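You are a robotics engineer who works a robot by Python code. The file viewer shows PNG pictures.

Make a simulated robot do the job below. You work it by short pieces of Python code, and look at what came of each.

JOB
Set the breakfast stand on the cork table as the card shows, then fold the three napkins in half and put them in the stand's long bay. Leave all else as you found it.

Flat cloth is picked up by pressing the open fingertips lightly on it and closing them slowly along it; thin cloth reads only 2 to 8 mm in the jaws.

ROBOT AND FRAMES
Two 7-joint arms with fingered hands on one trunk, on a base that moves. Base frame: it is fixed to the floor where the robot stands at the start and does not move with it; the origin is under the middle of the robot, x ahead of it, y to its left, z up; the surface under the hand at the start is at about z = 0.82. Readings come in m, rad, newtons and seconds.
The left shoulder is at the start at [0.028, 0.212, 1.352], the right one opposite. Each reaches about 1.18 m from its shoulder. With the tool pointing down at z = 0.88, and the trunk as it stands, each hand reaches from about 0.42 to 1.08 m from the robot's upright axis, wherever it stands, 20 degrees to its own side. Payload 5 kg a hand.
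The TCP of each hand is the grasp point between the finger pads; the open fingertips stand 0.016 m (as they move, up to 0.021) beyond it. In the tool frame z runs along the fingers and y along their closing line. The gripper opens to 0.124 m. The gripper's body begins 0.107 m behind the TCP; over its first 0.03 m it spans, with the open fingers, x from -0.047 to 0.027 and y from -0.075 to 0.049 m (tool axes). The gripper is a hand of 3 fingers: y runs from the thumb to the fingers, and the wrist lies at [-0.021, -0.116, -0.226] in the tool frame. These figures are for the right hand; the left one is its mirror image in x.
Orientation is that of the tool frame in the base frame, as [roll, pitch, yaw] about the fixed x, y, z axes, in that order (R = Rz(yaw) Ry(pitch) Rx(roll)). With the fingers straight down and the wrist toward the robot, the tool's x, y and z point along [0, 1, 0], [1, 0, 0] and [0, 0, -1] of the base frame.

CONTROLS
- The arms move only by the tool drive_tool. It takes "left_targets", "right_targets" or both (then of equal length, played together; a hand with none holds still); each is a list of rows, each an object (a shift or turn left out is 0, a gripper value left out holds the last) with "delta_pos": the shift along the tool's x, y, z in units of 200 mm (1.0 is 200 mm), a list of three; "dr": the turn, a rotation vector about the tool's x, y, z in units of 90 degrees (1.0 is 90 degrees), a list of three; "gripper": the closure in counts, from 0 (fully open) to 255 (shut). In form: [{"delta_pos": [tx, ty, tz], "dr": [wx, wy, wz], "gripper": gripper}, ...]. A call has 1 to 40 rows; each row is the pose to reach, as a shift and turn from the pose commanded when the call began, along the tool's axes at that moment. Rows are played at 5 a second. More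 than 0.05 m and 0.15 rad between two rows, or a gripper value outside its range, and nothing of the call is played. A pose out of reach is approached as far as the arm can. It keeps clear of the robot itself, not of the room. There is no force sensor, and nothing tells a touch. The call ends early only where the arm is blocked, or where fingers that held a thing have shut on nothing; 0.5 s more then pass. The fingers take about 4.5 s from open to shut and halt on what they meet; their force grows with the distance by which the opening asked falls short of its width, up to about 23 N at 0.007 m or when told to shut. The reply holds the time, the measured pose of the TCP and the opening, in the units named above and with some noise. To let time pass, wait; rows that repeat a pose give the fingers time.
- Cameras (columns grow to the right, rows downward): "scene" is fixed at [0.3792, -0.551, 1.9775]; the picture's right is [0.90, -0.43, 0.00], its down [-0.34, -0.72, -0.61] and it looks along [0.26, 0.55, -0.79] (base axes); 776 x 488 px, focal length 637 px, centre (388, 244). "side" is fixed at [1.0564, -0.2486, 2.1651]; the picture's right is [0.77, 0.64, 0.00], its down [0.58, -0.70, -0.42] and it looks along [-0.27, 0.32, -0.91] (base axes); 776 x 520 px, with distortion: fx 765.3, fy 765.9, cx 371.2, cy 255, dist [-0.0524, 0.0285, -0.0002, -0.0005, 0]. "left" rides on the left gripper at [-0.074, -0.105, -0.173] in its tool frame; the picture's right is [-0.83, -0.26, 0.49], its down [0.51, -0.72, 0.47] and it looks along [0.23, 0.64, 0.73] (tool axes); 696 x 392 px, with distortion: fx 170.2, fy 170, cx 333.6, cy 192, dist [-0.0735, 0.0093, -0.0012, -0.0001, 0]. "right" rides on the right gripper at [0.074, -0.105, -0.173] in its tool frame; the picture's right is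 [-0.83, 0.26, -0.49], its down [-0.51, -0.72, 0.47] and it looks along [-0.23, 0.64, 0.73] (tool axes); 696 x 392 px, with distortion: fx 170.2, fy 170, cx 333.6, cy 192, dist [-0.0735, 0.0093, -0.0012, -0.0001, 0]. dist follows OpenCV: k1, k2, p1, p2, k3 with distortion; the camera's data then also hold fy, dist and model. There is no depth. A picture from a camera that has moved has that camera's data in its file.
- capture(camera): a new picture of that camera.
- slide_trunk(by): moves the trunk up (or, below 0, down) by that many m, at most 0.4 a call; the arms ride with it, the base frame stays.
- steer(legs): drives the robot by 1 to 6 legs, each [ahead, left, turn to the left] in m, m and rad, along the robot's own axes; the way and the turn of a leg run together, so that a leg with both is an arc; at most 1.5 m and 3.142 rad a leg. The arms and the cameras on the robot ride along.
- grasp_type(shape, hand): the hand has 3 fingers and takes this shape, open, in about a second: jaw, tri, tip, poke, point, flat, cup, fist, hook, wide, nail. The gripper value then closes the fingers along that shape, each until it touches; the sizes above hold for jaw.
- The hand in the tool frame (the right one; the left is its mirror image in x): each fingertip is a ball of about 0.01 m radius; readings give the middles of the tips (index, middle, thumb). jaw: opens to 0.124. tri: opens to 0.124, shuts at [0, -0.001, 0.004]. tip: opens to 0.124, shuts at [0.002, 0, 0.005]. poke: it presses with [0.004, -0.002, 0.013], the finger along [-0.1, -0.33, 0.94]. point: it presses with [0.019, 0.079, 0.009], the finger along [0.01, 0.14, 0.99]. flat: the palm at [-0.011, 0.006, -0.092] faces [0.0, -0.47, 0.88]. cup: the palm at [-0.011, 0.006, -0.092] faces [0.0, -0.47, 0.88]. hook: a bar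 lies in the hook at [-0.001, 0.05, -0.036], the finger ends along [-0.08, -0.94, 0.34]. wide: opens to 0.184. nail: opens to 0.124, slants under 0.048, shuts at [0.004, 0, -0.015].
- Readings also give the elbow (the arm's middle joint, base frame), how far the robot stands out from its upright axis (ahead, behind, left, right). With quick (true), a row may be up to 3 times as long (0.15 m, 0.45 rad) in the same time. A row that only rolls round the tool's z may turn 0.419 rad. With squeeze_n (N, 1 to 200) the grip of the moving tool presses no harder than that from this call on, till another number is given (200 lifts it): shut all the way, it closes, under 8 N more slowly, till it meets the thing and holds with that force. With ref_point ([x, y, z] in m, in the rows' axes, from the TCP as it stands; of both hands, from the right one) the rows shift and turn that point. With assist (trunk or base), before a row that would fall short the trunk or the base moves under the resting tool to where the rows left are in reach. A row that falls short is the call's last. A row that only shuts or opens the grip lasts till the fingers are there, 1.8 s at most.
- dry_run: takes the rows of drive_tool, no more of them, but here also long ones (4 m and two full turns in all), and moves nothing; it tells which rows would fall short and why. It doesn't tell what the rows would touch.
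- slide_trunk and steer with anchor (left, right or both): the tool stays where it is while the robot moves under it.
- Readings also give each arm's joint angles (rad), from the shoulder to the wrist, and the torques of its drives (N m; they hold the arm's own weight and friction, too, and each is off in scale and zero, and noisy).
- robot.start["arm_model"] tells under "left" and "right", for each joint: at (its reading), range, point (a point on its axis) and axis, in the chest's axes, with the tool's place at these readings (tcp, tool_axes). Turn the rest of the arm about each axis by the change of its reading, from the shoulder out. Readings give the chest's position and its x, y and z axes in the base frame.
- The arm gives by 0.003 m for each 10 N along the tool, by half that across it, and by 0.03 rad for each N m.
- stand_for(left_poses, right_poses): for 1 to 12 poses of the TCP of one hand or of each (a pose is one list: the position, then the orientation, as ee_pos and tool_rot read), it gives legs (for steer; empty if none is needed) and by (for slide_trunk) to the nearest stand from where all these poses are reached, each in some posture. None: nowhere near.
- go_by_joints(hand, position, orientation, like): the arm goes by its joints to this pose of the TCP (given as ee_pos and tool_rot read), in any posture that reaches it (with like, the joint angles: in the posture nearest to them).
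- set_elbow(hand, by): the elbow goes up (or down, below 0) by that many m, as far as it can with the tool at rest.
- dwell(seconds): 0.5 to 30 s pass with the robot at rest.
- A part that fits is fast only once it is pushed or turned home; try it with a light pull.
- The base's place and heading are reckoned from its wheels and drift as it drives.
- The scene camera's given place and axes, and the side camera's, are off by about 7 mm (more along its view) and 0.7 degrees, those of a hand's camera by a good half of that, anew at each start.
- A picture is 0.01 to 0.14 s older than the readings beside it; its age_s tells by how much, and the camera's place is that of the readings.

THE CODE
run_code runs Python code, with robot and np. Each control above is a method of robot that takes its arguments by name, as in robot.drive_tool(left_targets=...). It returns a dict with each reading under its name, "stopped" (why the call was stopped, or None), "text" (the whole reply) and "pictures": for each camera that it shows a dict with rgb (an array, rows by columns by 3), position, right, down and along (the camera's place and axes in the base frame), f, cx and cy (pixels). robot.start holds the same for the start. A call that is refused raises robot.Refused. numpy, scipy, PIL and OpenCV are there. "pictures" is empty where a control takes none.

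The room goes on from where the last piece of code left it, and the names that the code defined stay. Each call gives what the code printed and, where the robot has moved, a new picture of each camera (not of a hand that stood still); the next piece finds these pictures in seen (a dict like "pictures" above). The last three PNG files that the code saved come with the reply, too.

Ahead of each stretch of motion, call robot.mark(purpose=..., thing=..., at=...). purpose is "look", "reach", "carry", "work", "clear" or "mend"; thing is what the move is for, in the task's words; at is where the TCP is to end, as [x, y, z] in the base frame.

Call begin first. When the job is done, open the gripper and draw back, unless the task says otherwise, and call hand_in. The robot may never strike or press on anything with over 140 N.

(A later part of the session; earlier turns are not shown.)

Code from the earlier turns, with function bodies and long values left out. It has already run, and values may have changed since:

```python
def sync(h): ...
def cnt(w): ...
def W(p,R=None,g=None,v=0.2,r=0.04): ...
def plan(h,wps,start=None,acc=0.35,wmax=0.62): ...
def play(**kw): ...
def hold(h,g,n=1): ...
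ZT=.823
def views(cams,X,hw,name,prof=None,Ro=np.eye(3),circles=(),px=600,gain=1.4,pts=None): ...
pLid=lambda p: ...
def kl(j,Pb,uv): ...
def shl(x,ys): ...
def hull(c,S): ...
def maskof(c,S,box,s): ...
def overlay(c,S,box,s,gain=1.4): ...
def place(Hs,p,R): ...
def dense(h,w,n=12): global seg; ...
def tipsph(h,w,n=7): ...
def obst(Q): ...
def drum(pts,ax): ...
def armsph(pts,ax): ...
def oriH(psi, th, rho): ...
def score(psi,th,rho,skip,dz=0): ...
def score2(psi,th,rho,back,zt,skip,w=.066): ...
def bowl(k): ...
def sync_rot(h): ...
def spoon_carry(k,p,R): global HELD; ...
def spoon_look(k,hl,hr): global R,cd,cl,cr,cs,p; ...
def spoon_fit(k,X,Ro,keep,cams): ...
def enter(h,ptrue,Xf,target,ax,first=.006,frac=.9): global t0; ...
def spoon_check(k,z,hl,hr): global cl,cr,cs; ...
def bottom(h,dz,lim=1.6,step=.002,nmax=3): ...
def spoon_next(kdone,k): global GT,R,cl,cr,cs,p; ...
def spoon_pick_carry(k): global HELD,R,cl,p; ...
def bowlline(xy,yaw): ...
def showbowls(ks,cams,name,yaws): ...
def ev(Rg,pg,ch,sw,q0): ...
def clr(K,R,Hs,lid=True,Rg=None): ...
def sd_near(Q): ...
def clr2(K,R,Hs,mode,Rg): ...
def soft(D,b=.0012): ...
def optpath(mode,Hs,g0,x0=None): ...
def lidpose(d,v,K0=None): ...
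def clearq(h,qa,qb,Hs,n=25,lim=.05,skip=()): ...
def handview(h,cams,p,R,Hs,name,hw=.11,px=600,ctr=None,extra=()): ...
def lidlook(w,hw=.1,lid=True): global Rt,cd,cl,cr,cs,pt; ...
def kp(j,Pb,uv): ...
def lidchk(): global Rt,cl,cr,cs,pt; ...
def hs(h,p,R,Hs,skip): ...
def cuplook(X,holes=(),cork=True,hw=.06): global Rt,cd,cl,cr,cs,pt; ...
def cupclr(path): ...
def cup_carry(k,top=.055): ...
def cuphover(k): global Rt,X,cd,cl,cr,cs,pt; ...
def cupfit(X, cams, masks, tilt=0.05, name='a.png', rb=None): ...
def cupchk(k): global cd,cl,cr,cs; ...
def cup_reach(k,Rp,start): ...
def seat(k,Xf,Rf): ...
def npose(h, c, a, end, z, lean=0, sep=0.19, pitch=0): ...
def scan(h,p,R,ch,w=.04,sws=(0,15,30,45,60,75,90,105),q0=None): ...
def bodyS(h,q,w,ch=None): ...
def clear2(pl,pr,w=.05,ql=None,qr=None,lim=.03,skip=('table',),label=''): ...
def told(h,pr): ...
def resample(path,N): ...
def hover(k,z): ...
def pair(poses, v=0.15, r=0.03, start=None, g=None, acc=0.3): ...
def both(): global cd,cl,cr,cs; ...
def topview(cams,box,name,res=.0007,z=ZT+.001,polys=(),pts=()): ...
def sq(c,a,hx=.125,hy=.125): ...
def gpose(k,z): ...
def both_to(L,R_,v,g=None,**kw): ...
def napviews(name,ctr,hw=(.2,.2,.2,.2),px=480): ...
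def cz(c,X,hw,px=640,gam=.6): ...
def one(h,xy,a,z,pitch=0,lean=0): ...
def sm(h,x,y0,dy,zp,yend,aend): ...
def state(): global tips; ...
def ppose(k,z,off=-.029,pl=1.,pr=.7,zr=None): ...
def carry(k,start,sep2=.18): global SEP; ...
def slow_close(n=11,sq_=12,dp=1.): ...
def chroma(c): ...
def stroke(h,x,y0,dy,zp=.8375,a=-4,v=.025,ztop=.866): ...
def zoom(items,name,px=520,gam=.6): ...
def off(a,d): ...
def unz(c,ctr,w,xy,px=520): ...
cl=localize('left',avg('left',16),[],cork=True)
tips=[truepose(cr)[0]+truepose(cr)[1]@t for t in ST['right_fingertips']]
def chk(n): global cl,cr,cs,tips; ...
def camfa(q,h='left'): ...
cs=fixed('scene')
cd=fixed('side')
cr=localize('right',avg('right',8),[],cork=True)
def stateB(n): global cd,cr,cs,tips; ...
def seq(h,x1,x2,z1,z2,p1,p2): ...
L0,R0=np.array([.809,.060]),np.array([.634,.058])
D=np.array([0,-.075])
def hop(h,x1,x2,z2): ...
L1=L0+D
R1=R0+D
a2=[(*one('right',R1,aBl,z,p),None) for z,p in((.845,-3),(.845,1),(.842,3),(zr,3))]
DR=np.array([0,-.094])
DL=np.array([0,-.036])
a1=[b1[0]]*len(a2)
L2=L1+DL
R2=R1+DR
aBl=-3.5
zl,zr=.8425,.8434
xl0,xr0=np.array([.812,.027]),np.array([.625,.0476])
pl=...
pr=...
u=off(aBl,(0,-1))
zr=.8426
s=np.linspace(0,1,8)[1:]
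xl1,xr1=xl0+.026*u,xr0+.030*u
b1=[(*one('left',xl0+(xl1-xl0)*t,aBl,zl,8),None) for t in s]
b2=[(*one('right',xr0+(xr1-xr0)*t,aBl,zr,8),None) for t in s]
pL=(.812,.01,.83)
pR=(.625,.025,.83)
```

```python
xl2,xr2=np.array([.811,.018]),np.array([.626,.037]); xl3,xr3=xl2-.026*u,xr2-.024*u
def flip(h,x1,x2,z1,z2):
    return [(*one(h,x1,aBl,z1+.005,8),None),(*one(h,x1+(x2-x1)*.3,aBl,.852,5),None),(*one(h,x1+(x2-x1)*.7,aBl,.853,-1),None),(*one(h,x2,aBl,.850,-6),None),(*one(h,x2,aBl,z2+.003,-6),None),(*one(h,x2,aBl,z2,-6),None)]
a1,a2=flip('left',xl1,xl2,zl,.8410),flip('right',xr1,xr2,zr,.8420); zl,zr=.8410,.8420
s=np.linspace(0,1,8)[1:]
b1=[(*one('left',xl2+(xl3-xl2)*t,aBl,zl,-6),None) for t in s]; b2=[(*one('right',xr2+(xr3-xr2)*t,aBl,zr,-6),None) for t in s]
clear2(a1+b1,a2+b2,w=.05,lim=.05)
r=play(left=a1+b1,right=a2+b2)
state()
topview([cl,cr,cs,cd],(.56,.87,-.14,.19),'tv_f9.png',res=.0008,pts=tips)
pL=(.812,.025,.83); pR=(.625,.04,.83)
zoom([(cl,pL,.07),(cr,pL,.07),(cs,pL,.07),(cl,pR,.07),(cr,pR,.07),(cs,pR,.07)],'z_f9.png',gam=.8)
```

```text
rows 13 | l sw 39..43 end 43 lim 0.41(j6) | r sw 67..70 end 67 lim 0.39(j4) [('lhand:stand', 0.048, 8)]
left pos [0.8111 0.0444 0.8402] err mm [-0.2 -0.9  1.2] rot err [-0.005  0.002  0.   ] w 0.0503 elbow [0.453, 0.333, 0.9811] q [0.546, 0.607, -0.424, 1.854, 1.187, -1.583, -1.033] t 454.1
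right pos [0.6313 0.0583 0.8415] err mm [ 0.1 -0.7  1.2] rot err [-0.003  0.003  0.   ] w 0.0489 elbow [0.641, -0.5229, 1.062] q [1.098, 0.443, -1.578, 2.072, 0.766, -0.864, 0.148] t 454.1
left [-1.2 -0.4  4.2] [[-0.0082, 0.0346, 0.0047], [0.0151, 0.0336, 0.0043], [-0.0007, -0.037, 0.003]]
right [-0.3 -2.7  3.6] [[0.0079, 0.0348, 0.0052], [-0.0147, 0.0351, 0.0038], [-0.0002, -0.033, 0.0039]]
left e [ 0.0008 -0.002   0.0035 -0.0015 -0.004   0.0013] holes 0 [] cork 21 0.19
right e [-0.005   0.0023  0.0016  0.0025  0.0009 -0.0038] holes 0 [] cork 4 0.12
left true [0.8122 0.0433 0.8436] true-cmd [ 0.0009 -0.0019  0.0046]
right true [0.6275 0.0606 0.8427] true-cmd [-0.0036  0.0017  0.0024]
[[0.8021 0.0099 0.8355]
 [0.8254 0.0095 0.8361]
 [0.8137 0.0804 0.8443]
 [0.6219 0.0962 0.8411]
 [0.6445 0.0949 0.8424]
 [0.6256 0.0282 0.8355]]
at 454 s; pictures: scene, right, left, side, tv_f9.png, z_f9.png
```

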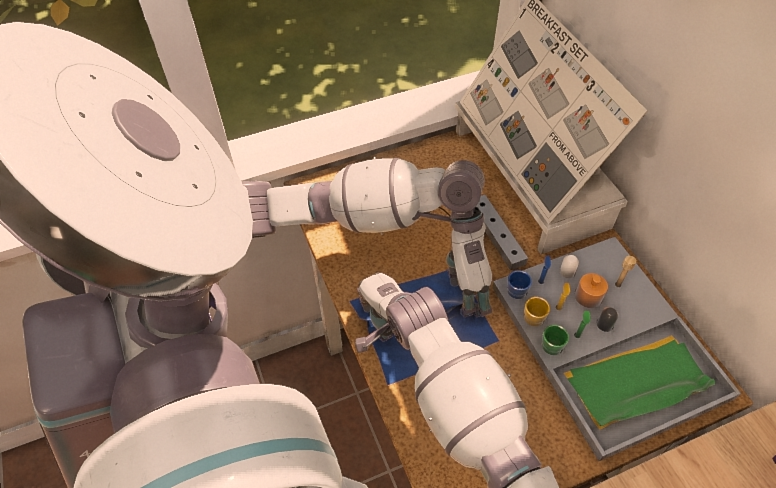

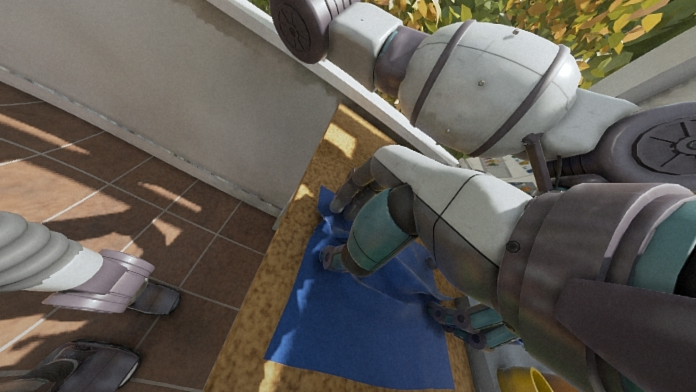

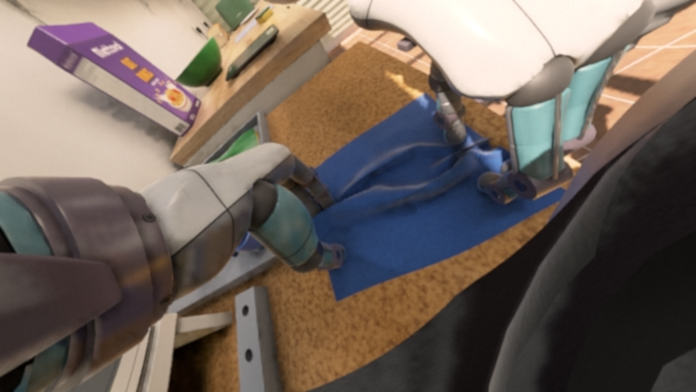

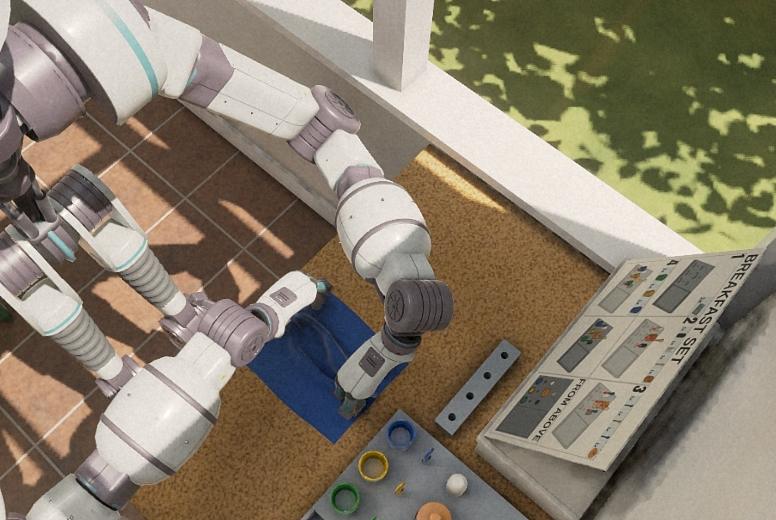

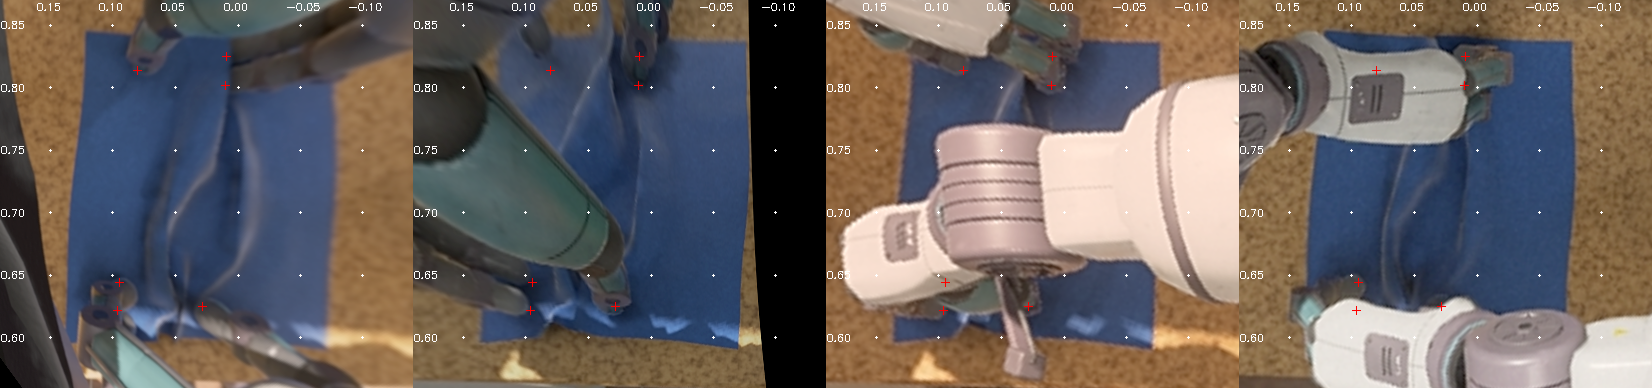

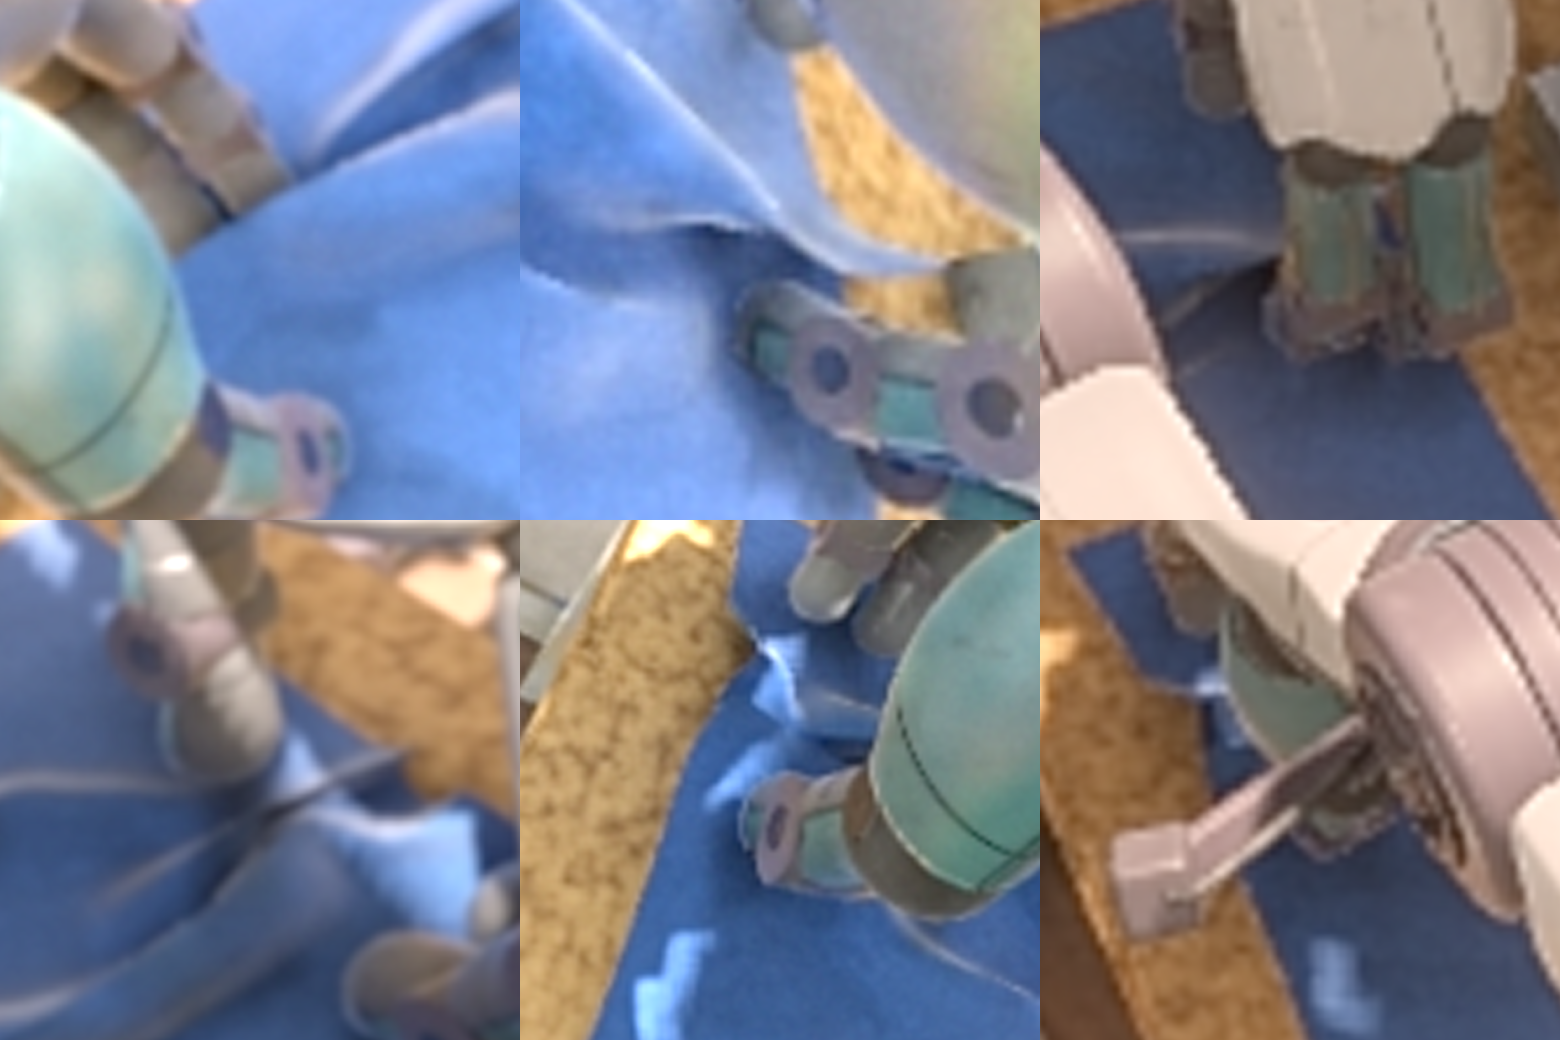

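```python
xr4=np.array([.626,.055]); xr5=xr4-.018*u; zr2=.8450
xl=np.array([.811,.0245]); gL=cnt(.020)
a2=[(*one('right',xr3,aBl,zr+.005,-6),None),(*one('right',xr3+(xr4-xr3)*.4,aBl,.853,0),None),(*one('right',xr4,aBl,.855,6),None),(*one('right',xr4,aBl,.853,12),None),(*one('right',xr4,aBl,zr2+.003,12),None),(*one('right',xr4,aBl,zr2,12),None)]
a2+=[(*one('right',xr4+(xr5-xr4)*t,aBl,zr2,12),None) for t in np.linspace(0,1,6)[1:]]
a1=[(*one('left',xl3+[0,-.003],aBl,.846,-6),None),(*one('left',xl3+[0,-.008],aBl,.849,-5),None)]+[(*one('left',xl3+[0,-.008]+(xl-xl3-[0,-.008])*t,aBl,.849,-5+5.2*t),gL) for t in np.linspace(0,1,10)[1:]]
clear2(a1,a2,w=.05,lim=.05)
r=play(left=a1,right=a2)
state()
topview([cl,cr,cs,cd],(.56,.87,-.14,.19),'tv_g1.png',res=.0008,pts=tips)
zoom([(cl,pL,.07),(cr,pL,.07),(cs,pL,.07),(cl,pR,.07),(cr,pR,.07),(cs,pR,.07)],'z_g1.png',gam=.8)
```

```text
rows 11 | l sw 42..44 end 42 lim 0.42(j6) | r sw 66..68 end 68 lim 0.43(j4) [('larm-rhand', 0.042, 10), ('lhand:stand', 0.048, 0)]
left pos [0.8099 0.0247 0.8474] err mm [ 0.2 -1.1  0.4] rot err [-0.002  0.     0.   ] w 0.0175 elbow [0.4481, 0.3249, 0.973] q [0.527, 0.586, -0.389, 1.848, 1.258, -1.553, -1.056] t 456.8
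right pos [0.6308 0.0702 0.8448] err mm [ 0.  -0.8  1.5] rot err [-0.     0.002 -0.002] w 0.0482 elbow [0.6887, -0.4378, 1.0871] q [1.21, 0.258, -1.62, 1.986, 0.867, -1.197, 0.239] t 456.8
left [-0.3  3.   1.4] [[-0.0083, 0.0188, 0.0049], [0.0163, 0.0188, 0.0044], [0.0, -0.021, 0.0042]]
right [-1.9 -1.6  3.4] [[0.0077, 0.0321, 0.0051], [-0.0147, 0.0351, 0.0038], [-0.0001, -0.0351, 0.0046]]
left e [ 0.0017 -0.0023  0.002   0.0001 -0.0053  0.0037] holes 0 [] cork 18 0.2
right e [-0.004   0.0026  0.0018  0.0026  0.0008 -0.0034] holes 0 [] cork 5 0.03
left true [0.8119 0.0231 0.8493] true-cmd [ 0.0022 -0.0027  0.0023]
right true [0.6279 0.0724 0.8465] true-cmd [-0.0029  0.0014  0.0032]
[[0.8026 0.0048 0.8444]
 [0.8271 0.0034 0.8451]
 [0.8131 0.0441 0.845 ]
 [0.6223 0.1032 0.8349]
 [0.6448 0.1049 0.8355]
 [0.6257 0.0372 0.8492]]
at 457 s; pictures: scene, right, left, side, tv_g1.png, z_g1.png
```

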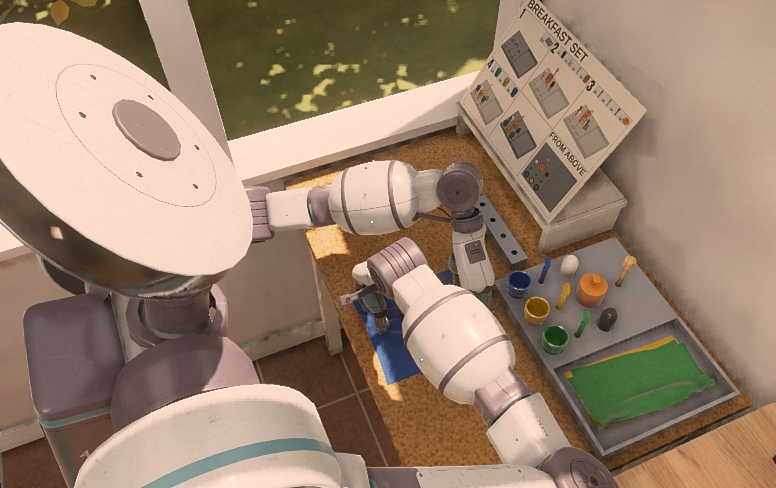

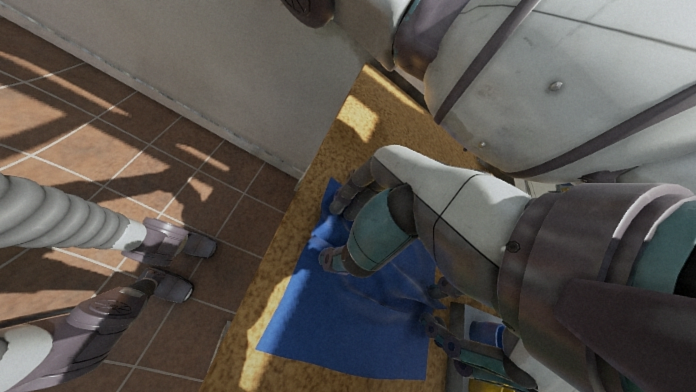

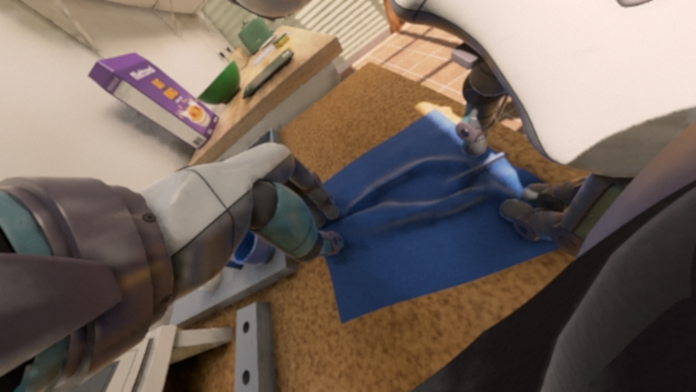

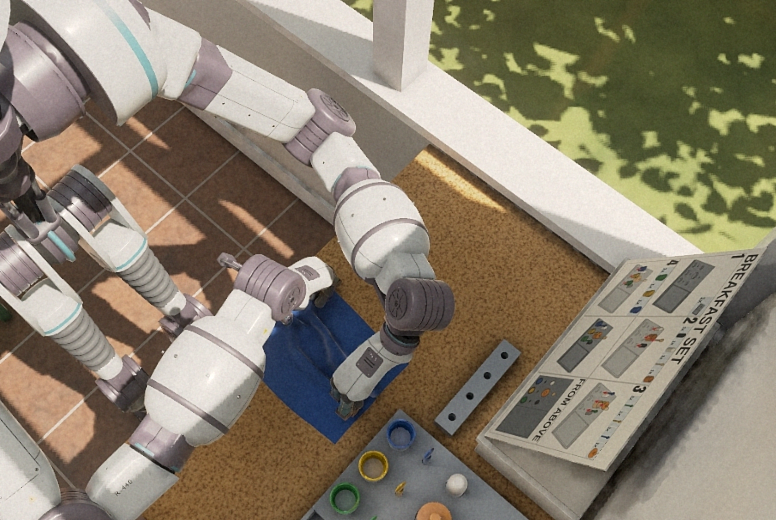

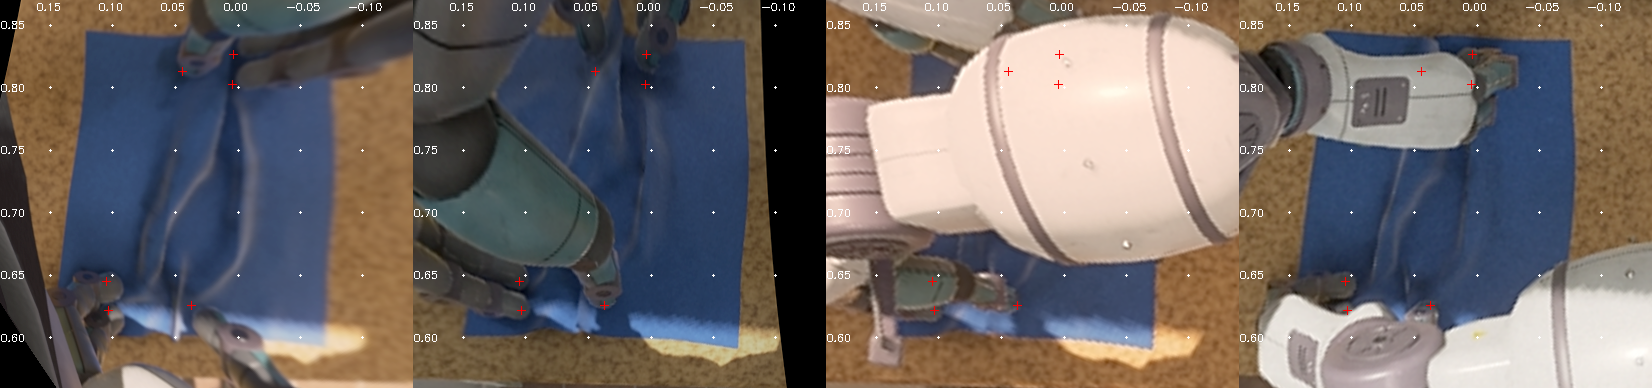

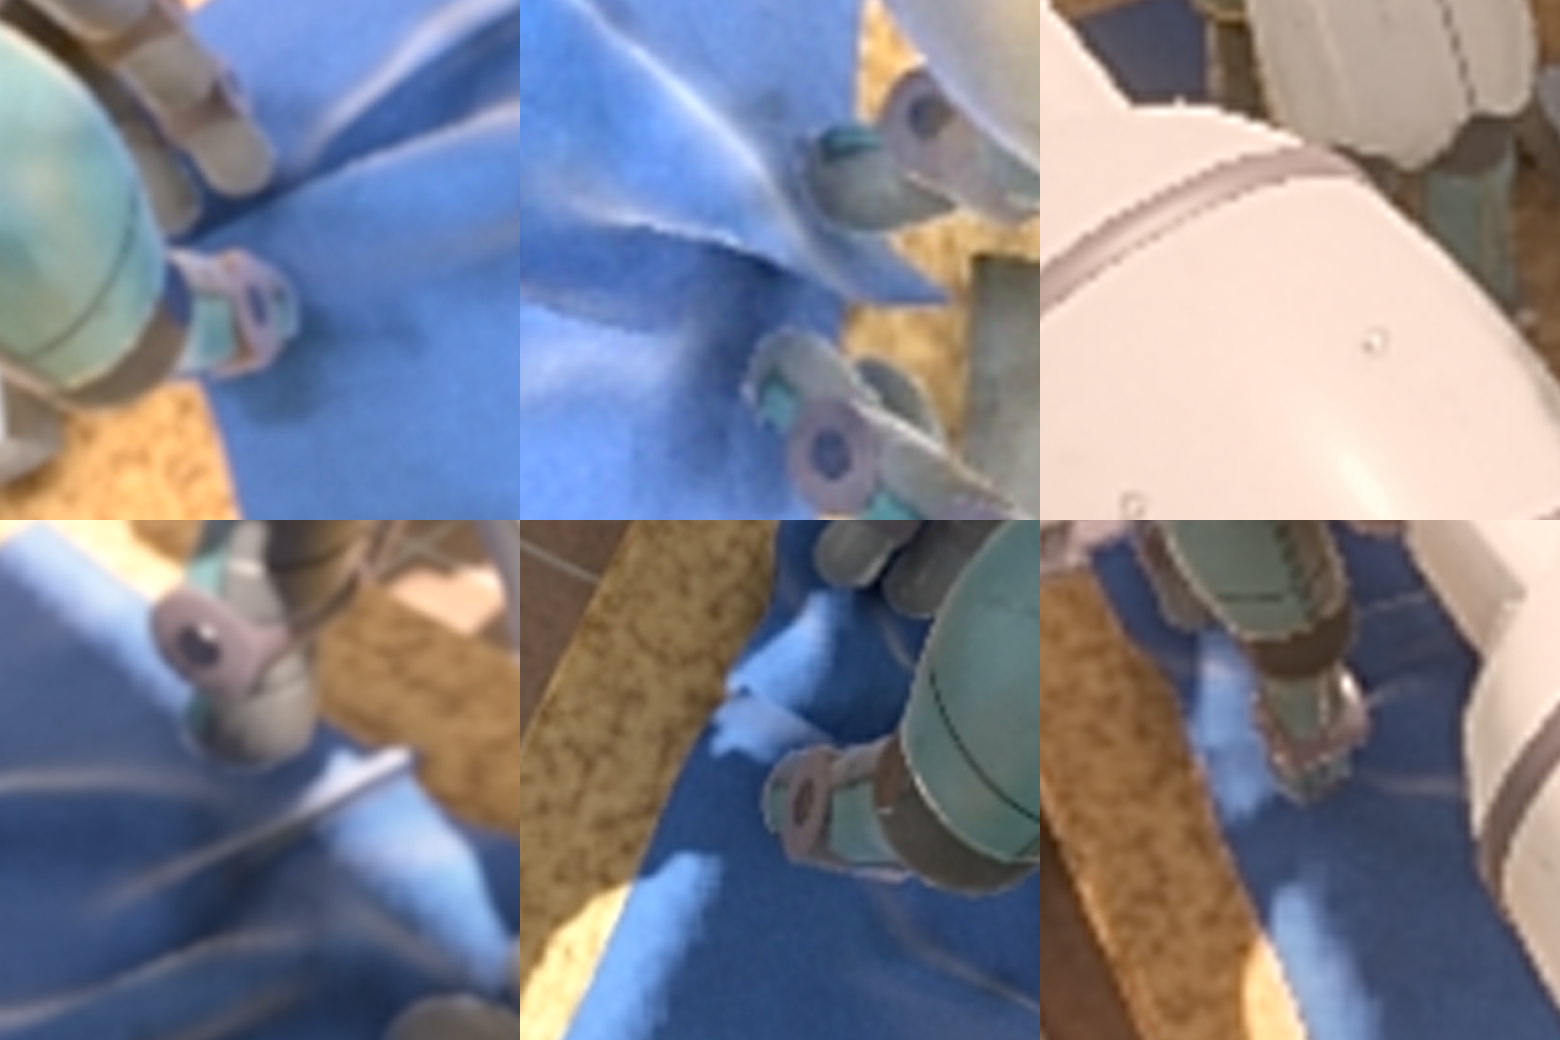

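```python
robot.mark(purpose='reach',thing='blue napkin',at=[.811,.0245,.843])
xr=np.array([.622,.0425]); gR=cnt(.028)
a2=[(*one('right',xr5,aBl,zr2+.005,12),None),(*one('right',xr5+[0,-.006],aBl,.856,9),None)]
a2+=[(*one('right',xr5+[0,-.006]+(xr-xr5-[0,-.006])*t,aBl,.856,9-10.5*t),gR) for t in (.3,.55,.8,1)]
a2+=[(*one('right',xr,aBl,z,-1.5),gR) for z in(.851,.845,.840,.8382)]
a1=[(*one('left',xl,aBl,.849-.006*t,.2),None) for t in np.linspace(0,1,len(a2))]
r=play(left=a1,right=a2)
state()
topview([cl,cr,cs,cd],(.56,.87,-.14,.19),'tv_g2.png',res=.0008,pts=tips)
zoom([(cl,pL,.07),(cr,pL,.07),(cs,pL,.07),(cl,pR,.07),(cr,pR,.07),(cs,pR,.07)],'z_g2.png',gam=.8)
```

```text
left pos [0.8095 0.0256 0.8409] err mm [-0.2 -0.2 -0.1] rot err [ 0.002 -0.     0.   ] w 0.0175 elbow [0.446, 0.3251, 0.9719] q [0.524, 0.586, -0.393, 1.843, 1.253, -1.546, -1.063] t 459.2
right pos [0.6257 0.0399 0.8382] err mm [ 0.  -0.6  1.7] rot err [-0.005 -0.002  0.   ] w 0.0274 elbow [0.6468, -0.5242, 1.0699] q [1.126, 0.445, -1.599, 2.096, 0.77, -0.944, 0.175] t 459.2
left [-0.6  2.8  1. ] [[-0.0083, 0.0188, 0.0049], [0.0163, 0.0188, 0.0044], [0.0, -0.021, 0.0042]]
right [1.3 0.1 6.3] [[0.0076, 0.0227, 0.0052], [-0.0155, 0.0236, 0.0049], [0.0002, -0.0246, 0.0026]]
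left e [ 0.0022 -0.0025  0.0019  0.0001 -0.0058  0.0072] holes 0 [] cork 18 0.16
right e [-0.0044  0.0027  0.0018  0.0038  0.0017 -0.0053] holes 0 [] cork 7 0.17
left true [0.812  0.0238 0.8427] true-cmd [ 0.0023 -0.002   0.0017]
right true [0.6222 0.0426 0.8399] true-cmd [-0.0035  0.0021  0.0034]
[[0.8028 0.0055 0.8378]
 [0.8274 0.0042 0.8385]
 [0.8132 0.0448 0.8385]
 [0.6162 0.0659 0.8353]
 [0.6393 0.0652 0.8356]
 [0.6204 0.0181 0.8368]]
at 459 s; pictures: scene, right, left, side, tv_g2.png, z_g2.png
```

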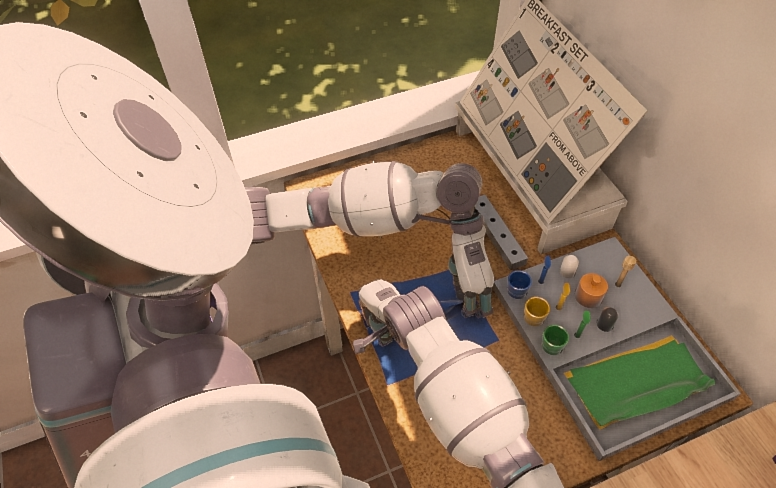

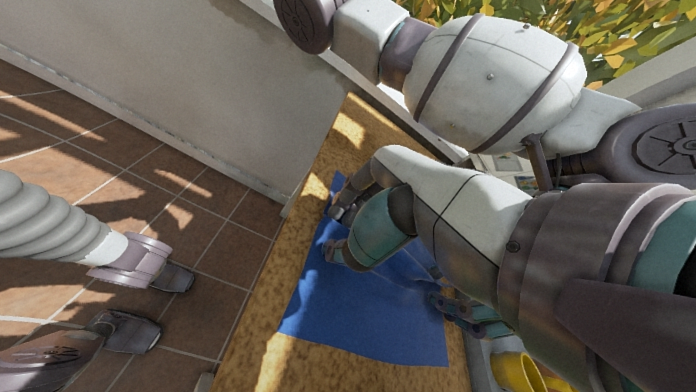

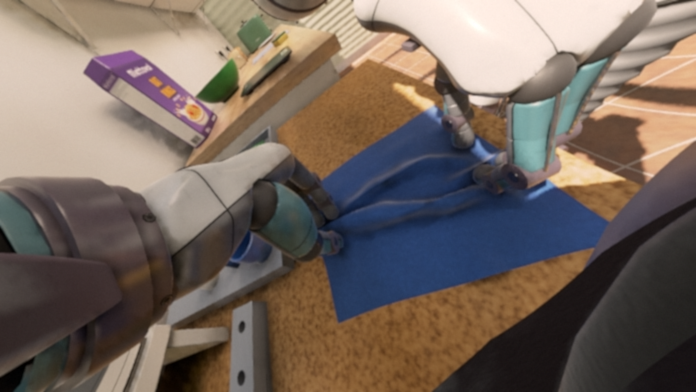

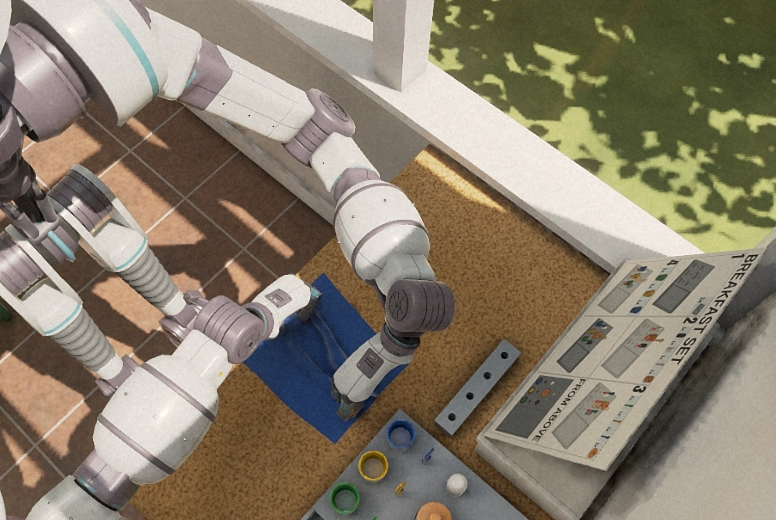

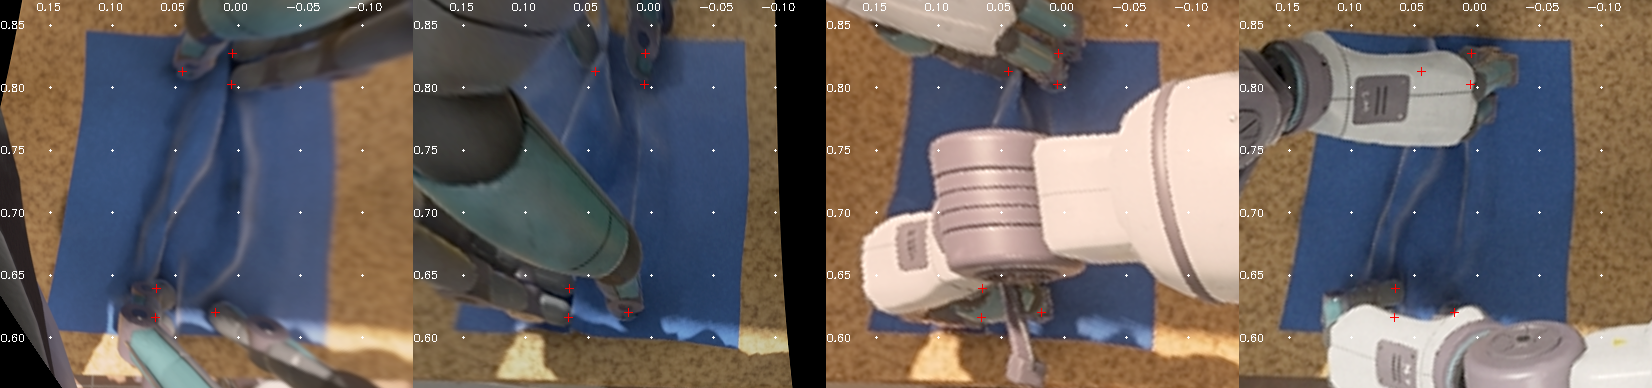

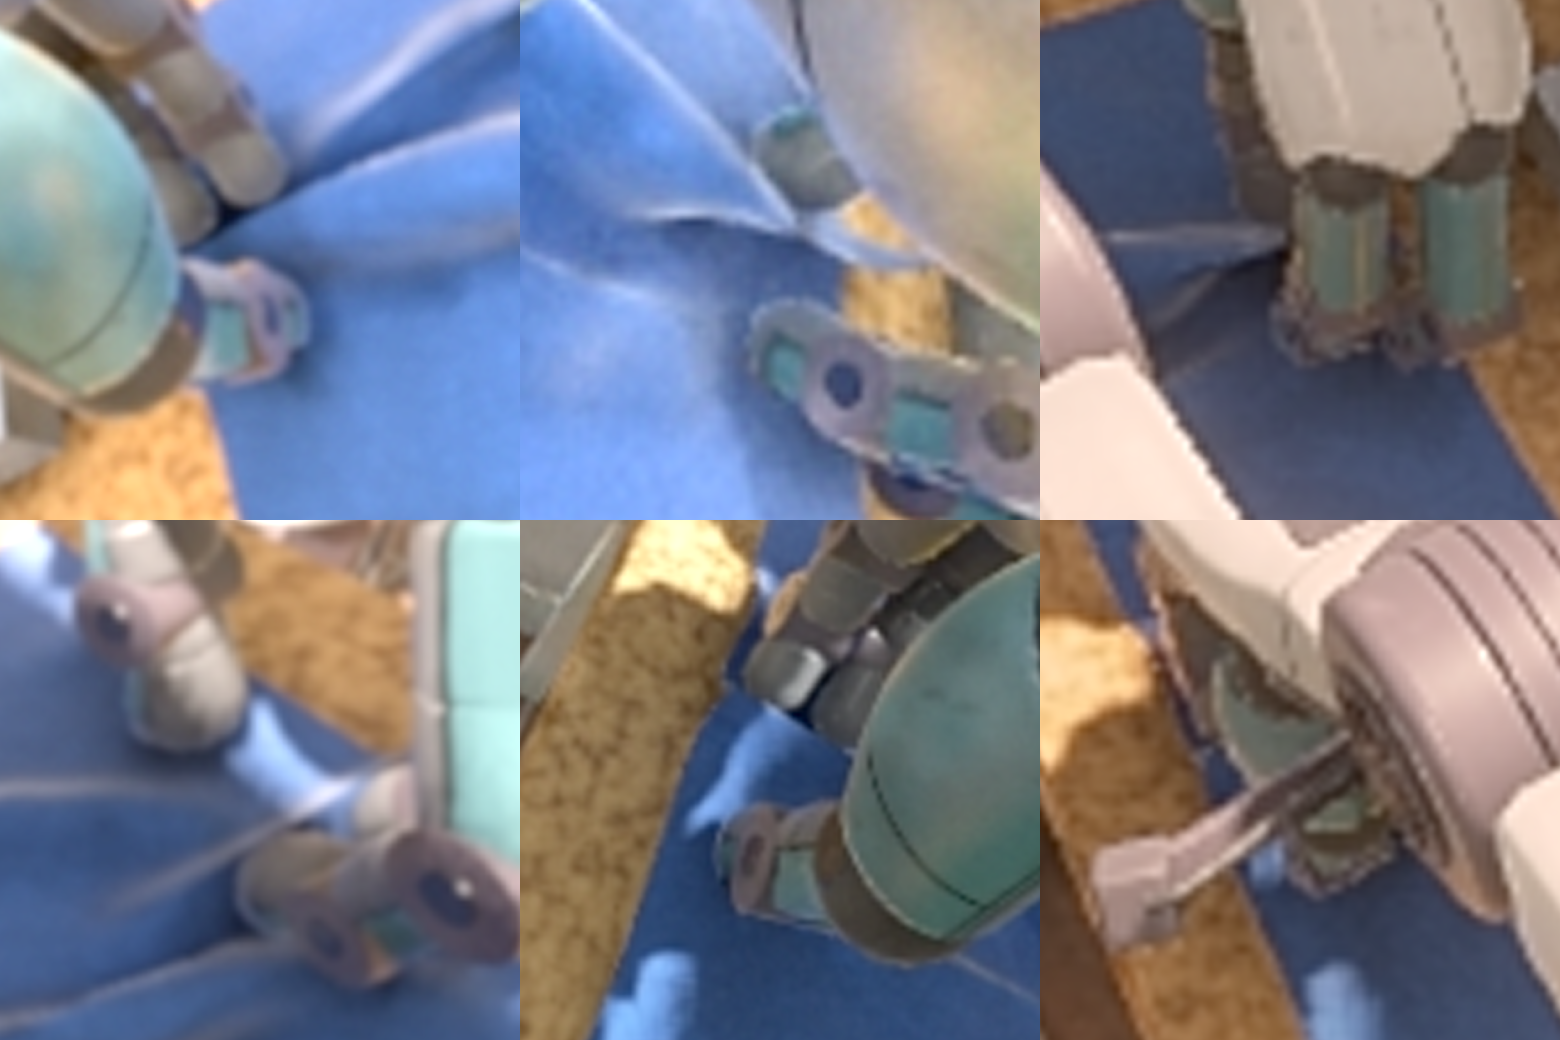

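```python
r=play(left=hold('left',255,1),right=hold('right',255,1),squeeze_n=6)
print(r['stopped'])
state()
topview([cl,cr,cs,cd],(.56,.87,-.14,.19),'tv_g3.png',res=.0008,pts=tips)
zoom([(cl,pL,.07),(cr,pL,.07),(cs,pL,.07),(cl,pR,.07),(cr,pR,.07),(cs,pR,.07)],'z_g3.png',gam=.8)
```

```text
left pos [0.8093 0.0251 0.8414] err mm [-0.4 -0.7  0.4] rot err [ 0.002 -0.002  0.   ] w 0.0 elbow [0.446, 0.3251, 0.9719] q [0.525, 0.586, -0.393, 1.843, 1.253, -1.546, -1.063] t 461.4
right pos [0.6256 0.0392 0.8392] err mm [-0.1 -1.3  2.7] rot err [-0.009  0.001 -0.002] w 0.0 elbow [0.648, -0.5242, 1.0709] q [1.127, 0.443, -1.599, 2.098, 0.773, -0.949, 0.178] t 461.4
None
left [-0.3  2.2  1.5] [[-0.0084, 0.0033, 0.0046], [0.0166, 0.0043, 0.0047], [0.0008, -0.0115, 0.0046]]
right [-0.8 -5.9  9.8] [[0.0085, 0.0019, 0.0044], [-0.0166, 0.0006, 0.0044], [-0.0007, -0.0114, 0.0056]]
left e [ 0.0022 -0.0026  0.0017  0.0007 -0.0058  0.0074] holes 0 [] cork 22 0.17
right e [-0.0043  0.0023  0.002   0.0048  0.003  -0.0038] holes 0 [] cork 11 0.12
left true [0.8119 0.0233 0.843 ] true-cmd [ 0.0022 -0.0025  0.002 ]
right true [0.6221 0.0413 0.8411] true-cmd [-0.0036  0.0008  0.0046]
[[0.8034 0.0204 0.8384]
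 [0.8283 0.0181 0.8385]
 [0.8134 0.0347 0.8384]
 [0.6138 0.0439 0.8368]
 [0.6387 0.0409 0.8367]
 [0.6221 0.03   0.8353]]
at 461 s; pictures: scene, right, left, side, tv_g3.png, z_g3.png
```

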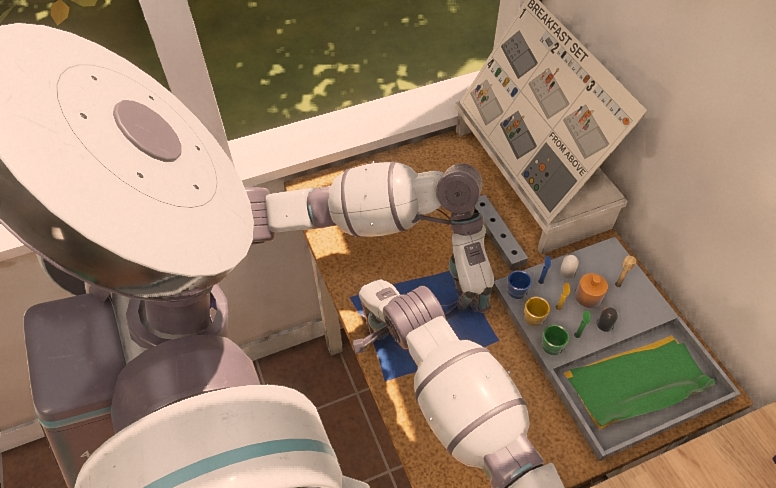

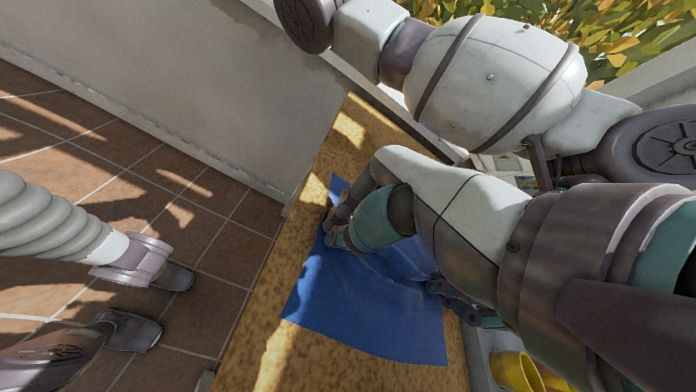

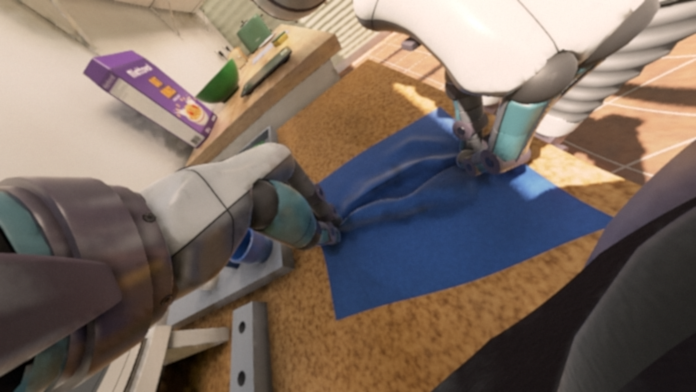

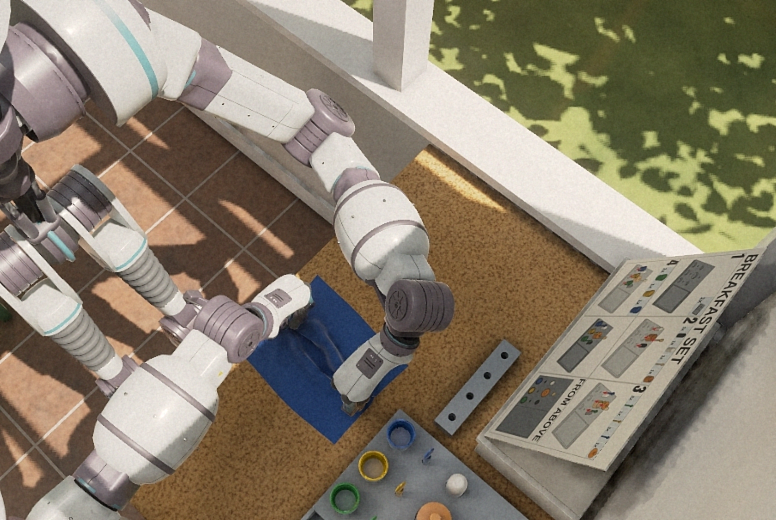

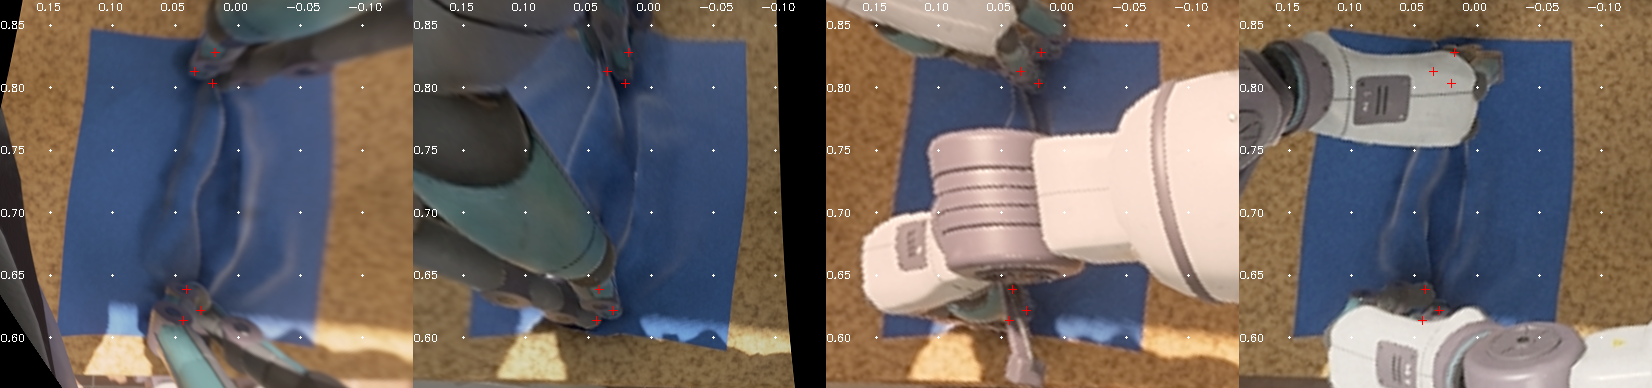

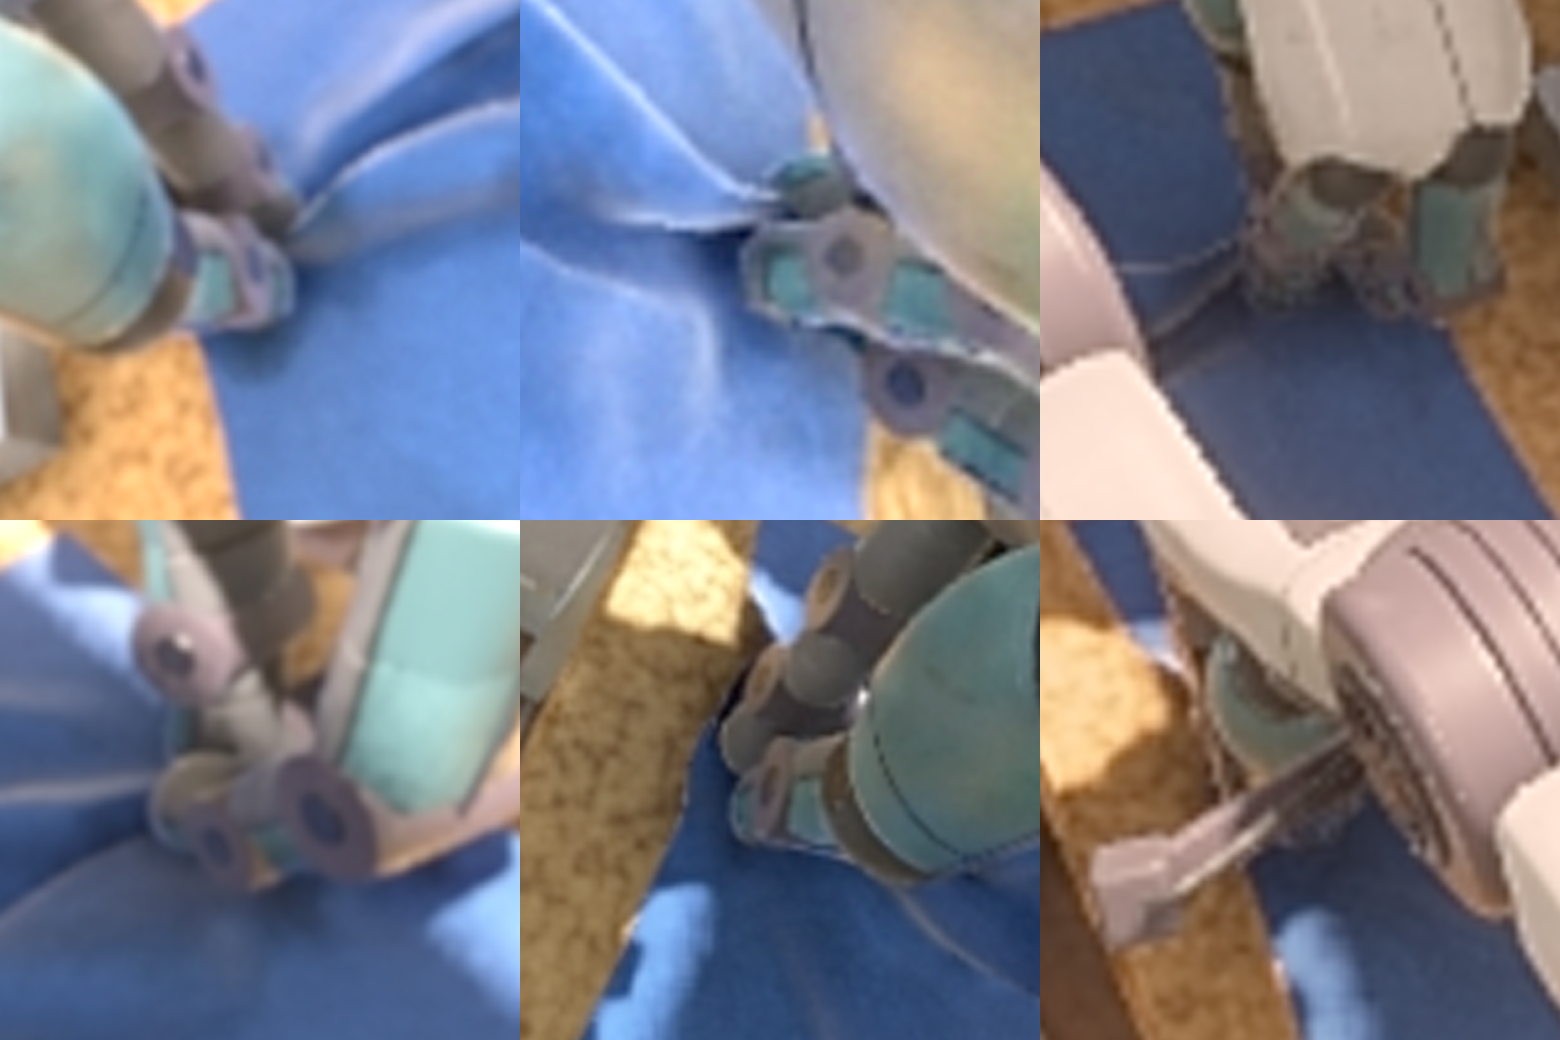

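```python
robot.mark(purpose='work',thing='blue napkin',at=[.809,.0245,.862])
zz=[.8395,.841,.8425,.846,.851,.856,.860]
pl=[(*one('left',xl-[.0015*min(1,(z-.839)/.015),0],aBl,max(.843,z+.002),.2),None) for z in zz]; pr=[(*one('right',xr+[.0015*min(1,(z-.839)/.015),0],aBl,z,-1.5),None) for z in zz]
r=play(left=pl,right=pr)
if r['stopped']: sync('left'); sync('right')
state()
topview([cl,cr,cs,cd],(.56,.87,-.14,.19),'tv_g4.png',res=.0008,pts=tips)
zoom([(cl,pL,.07),(cr,pL,.07),(cs,pL,.07),(cl,pR,.07),(cr,pR,.07),(cs,pR,.07)],'z_g4.png',gam=.8)
```

```text
left pos [0.8088 0.0257 0.8601] err mm [ 0.6 -0.1  0.1] rot err [ 0.002 -0.002  0.   ] w 0.0 elbow [0.4499, 0.325, 0.9739] q [0.532, 0.585, -0.377, 1.871, 1.26, -1.576, -1.037] t 463.3
right pos [0.6269 0.0405 0.8582] err mm [-0.3  0.  -0.1] rot err [-0.004 -0.001 -0.002] w 0.0 elbow [0.6529, -0.5252, 1.0779] q [1.145, 0.445, -1.581, 2.122, 0.792, -0.969, 0.187] t 463.3
left [-0.4  3.2  1.7] [[-0.0084, 0.0033, 0.0046], [0.0166, 0.0043, 0.0047], [0.0008, -0.0115, 0.0046]]
right [-0.3  0.9  1. ] [[0.0086, 0.0073, 0.0049], [-0.0158, 0.0052, 0.0046], [-0.0008, -0.0092, 0.0032]]
left e [ 0.0017 -0.0024  0.002   0.0008 -0.0055  0.0071] holes 0 [] cork 24 0.16
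right e [-0.0042  0.0022  0.0021  0.0047  0.0032 -0.0041] holes 0 [] cork 12 0.1
left true [0.8108 0.024  0.8619] true-cmd [ 0.0026 -0.0018  0.0019]
right true [0.6239 0.0425 0.8602] true-cmd [-0.0033  0.002   0.0019]
[[0.8022 0.0212 0.8572]
 [0.8271 0.0188 0.8573]
 [0.8122 0.0354 0.8573]
 [0.6159 0.0505 0.8555]
 [0.6401 0.0468 0.8557]
 [0.6241 0.0334 0.8568]]
at 469 s; pictures: scene, right, left, side, tv_g4.png, z_g4.png
```

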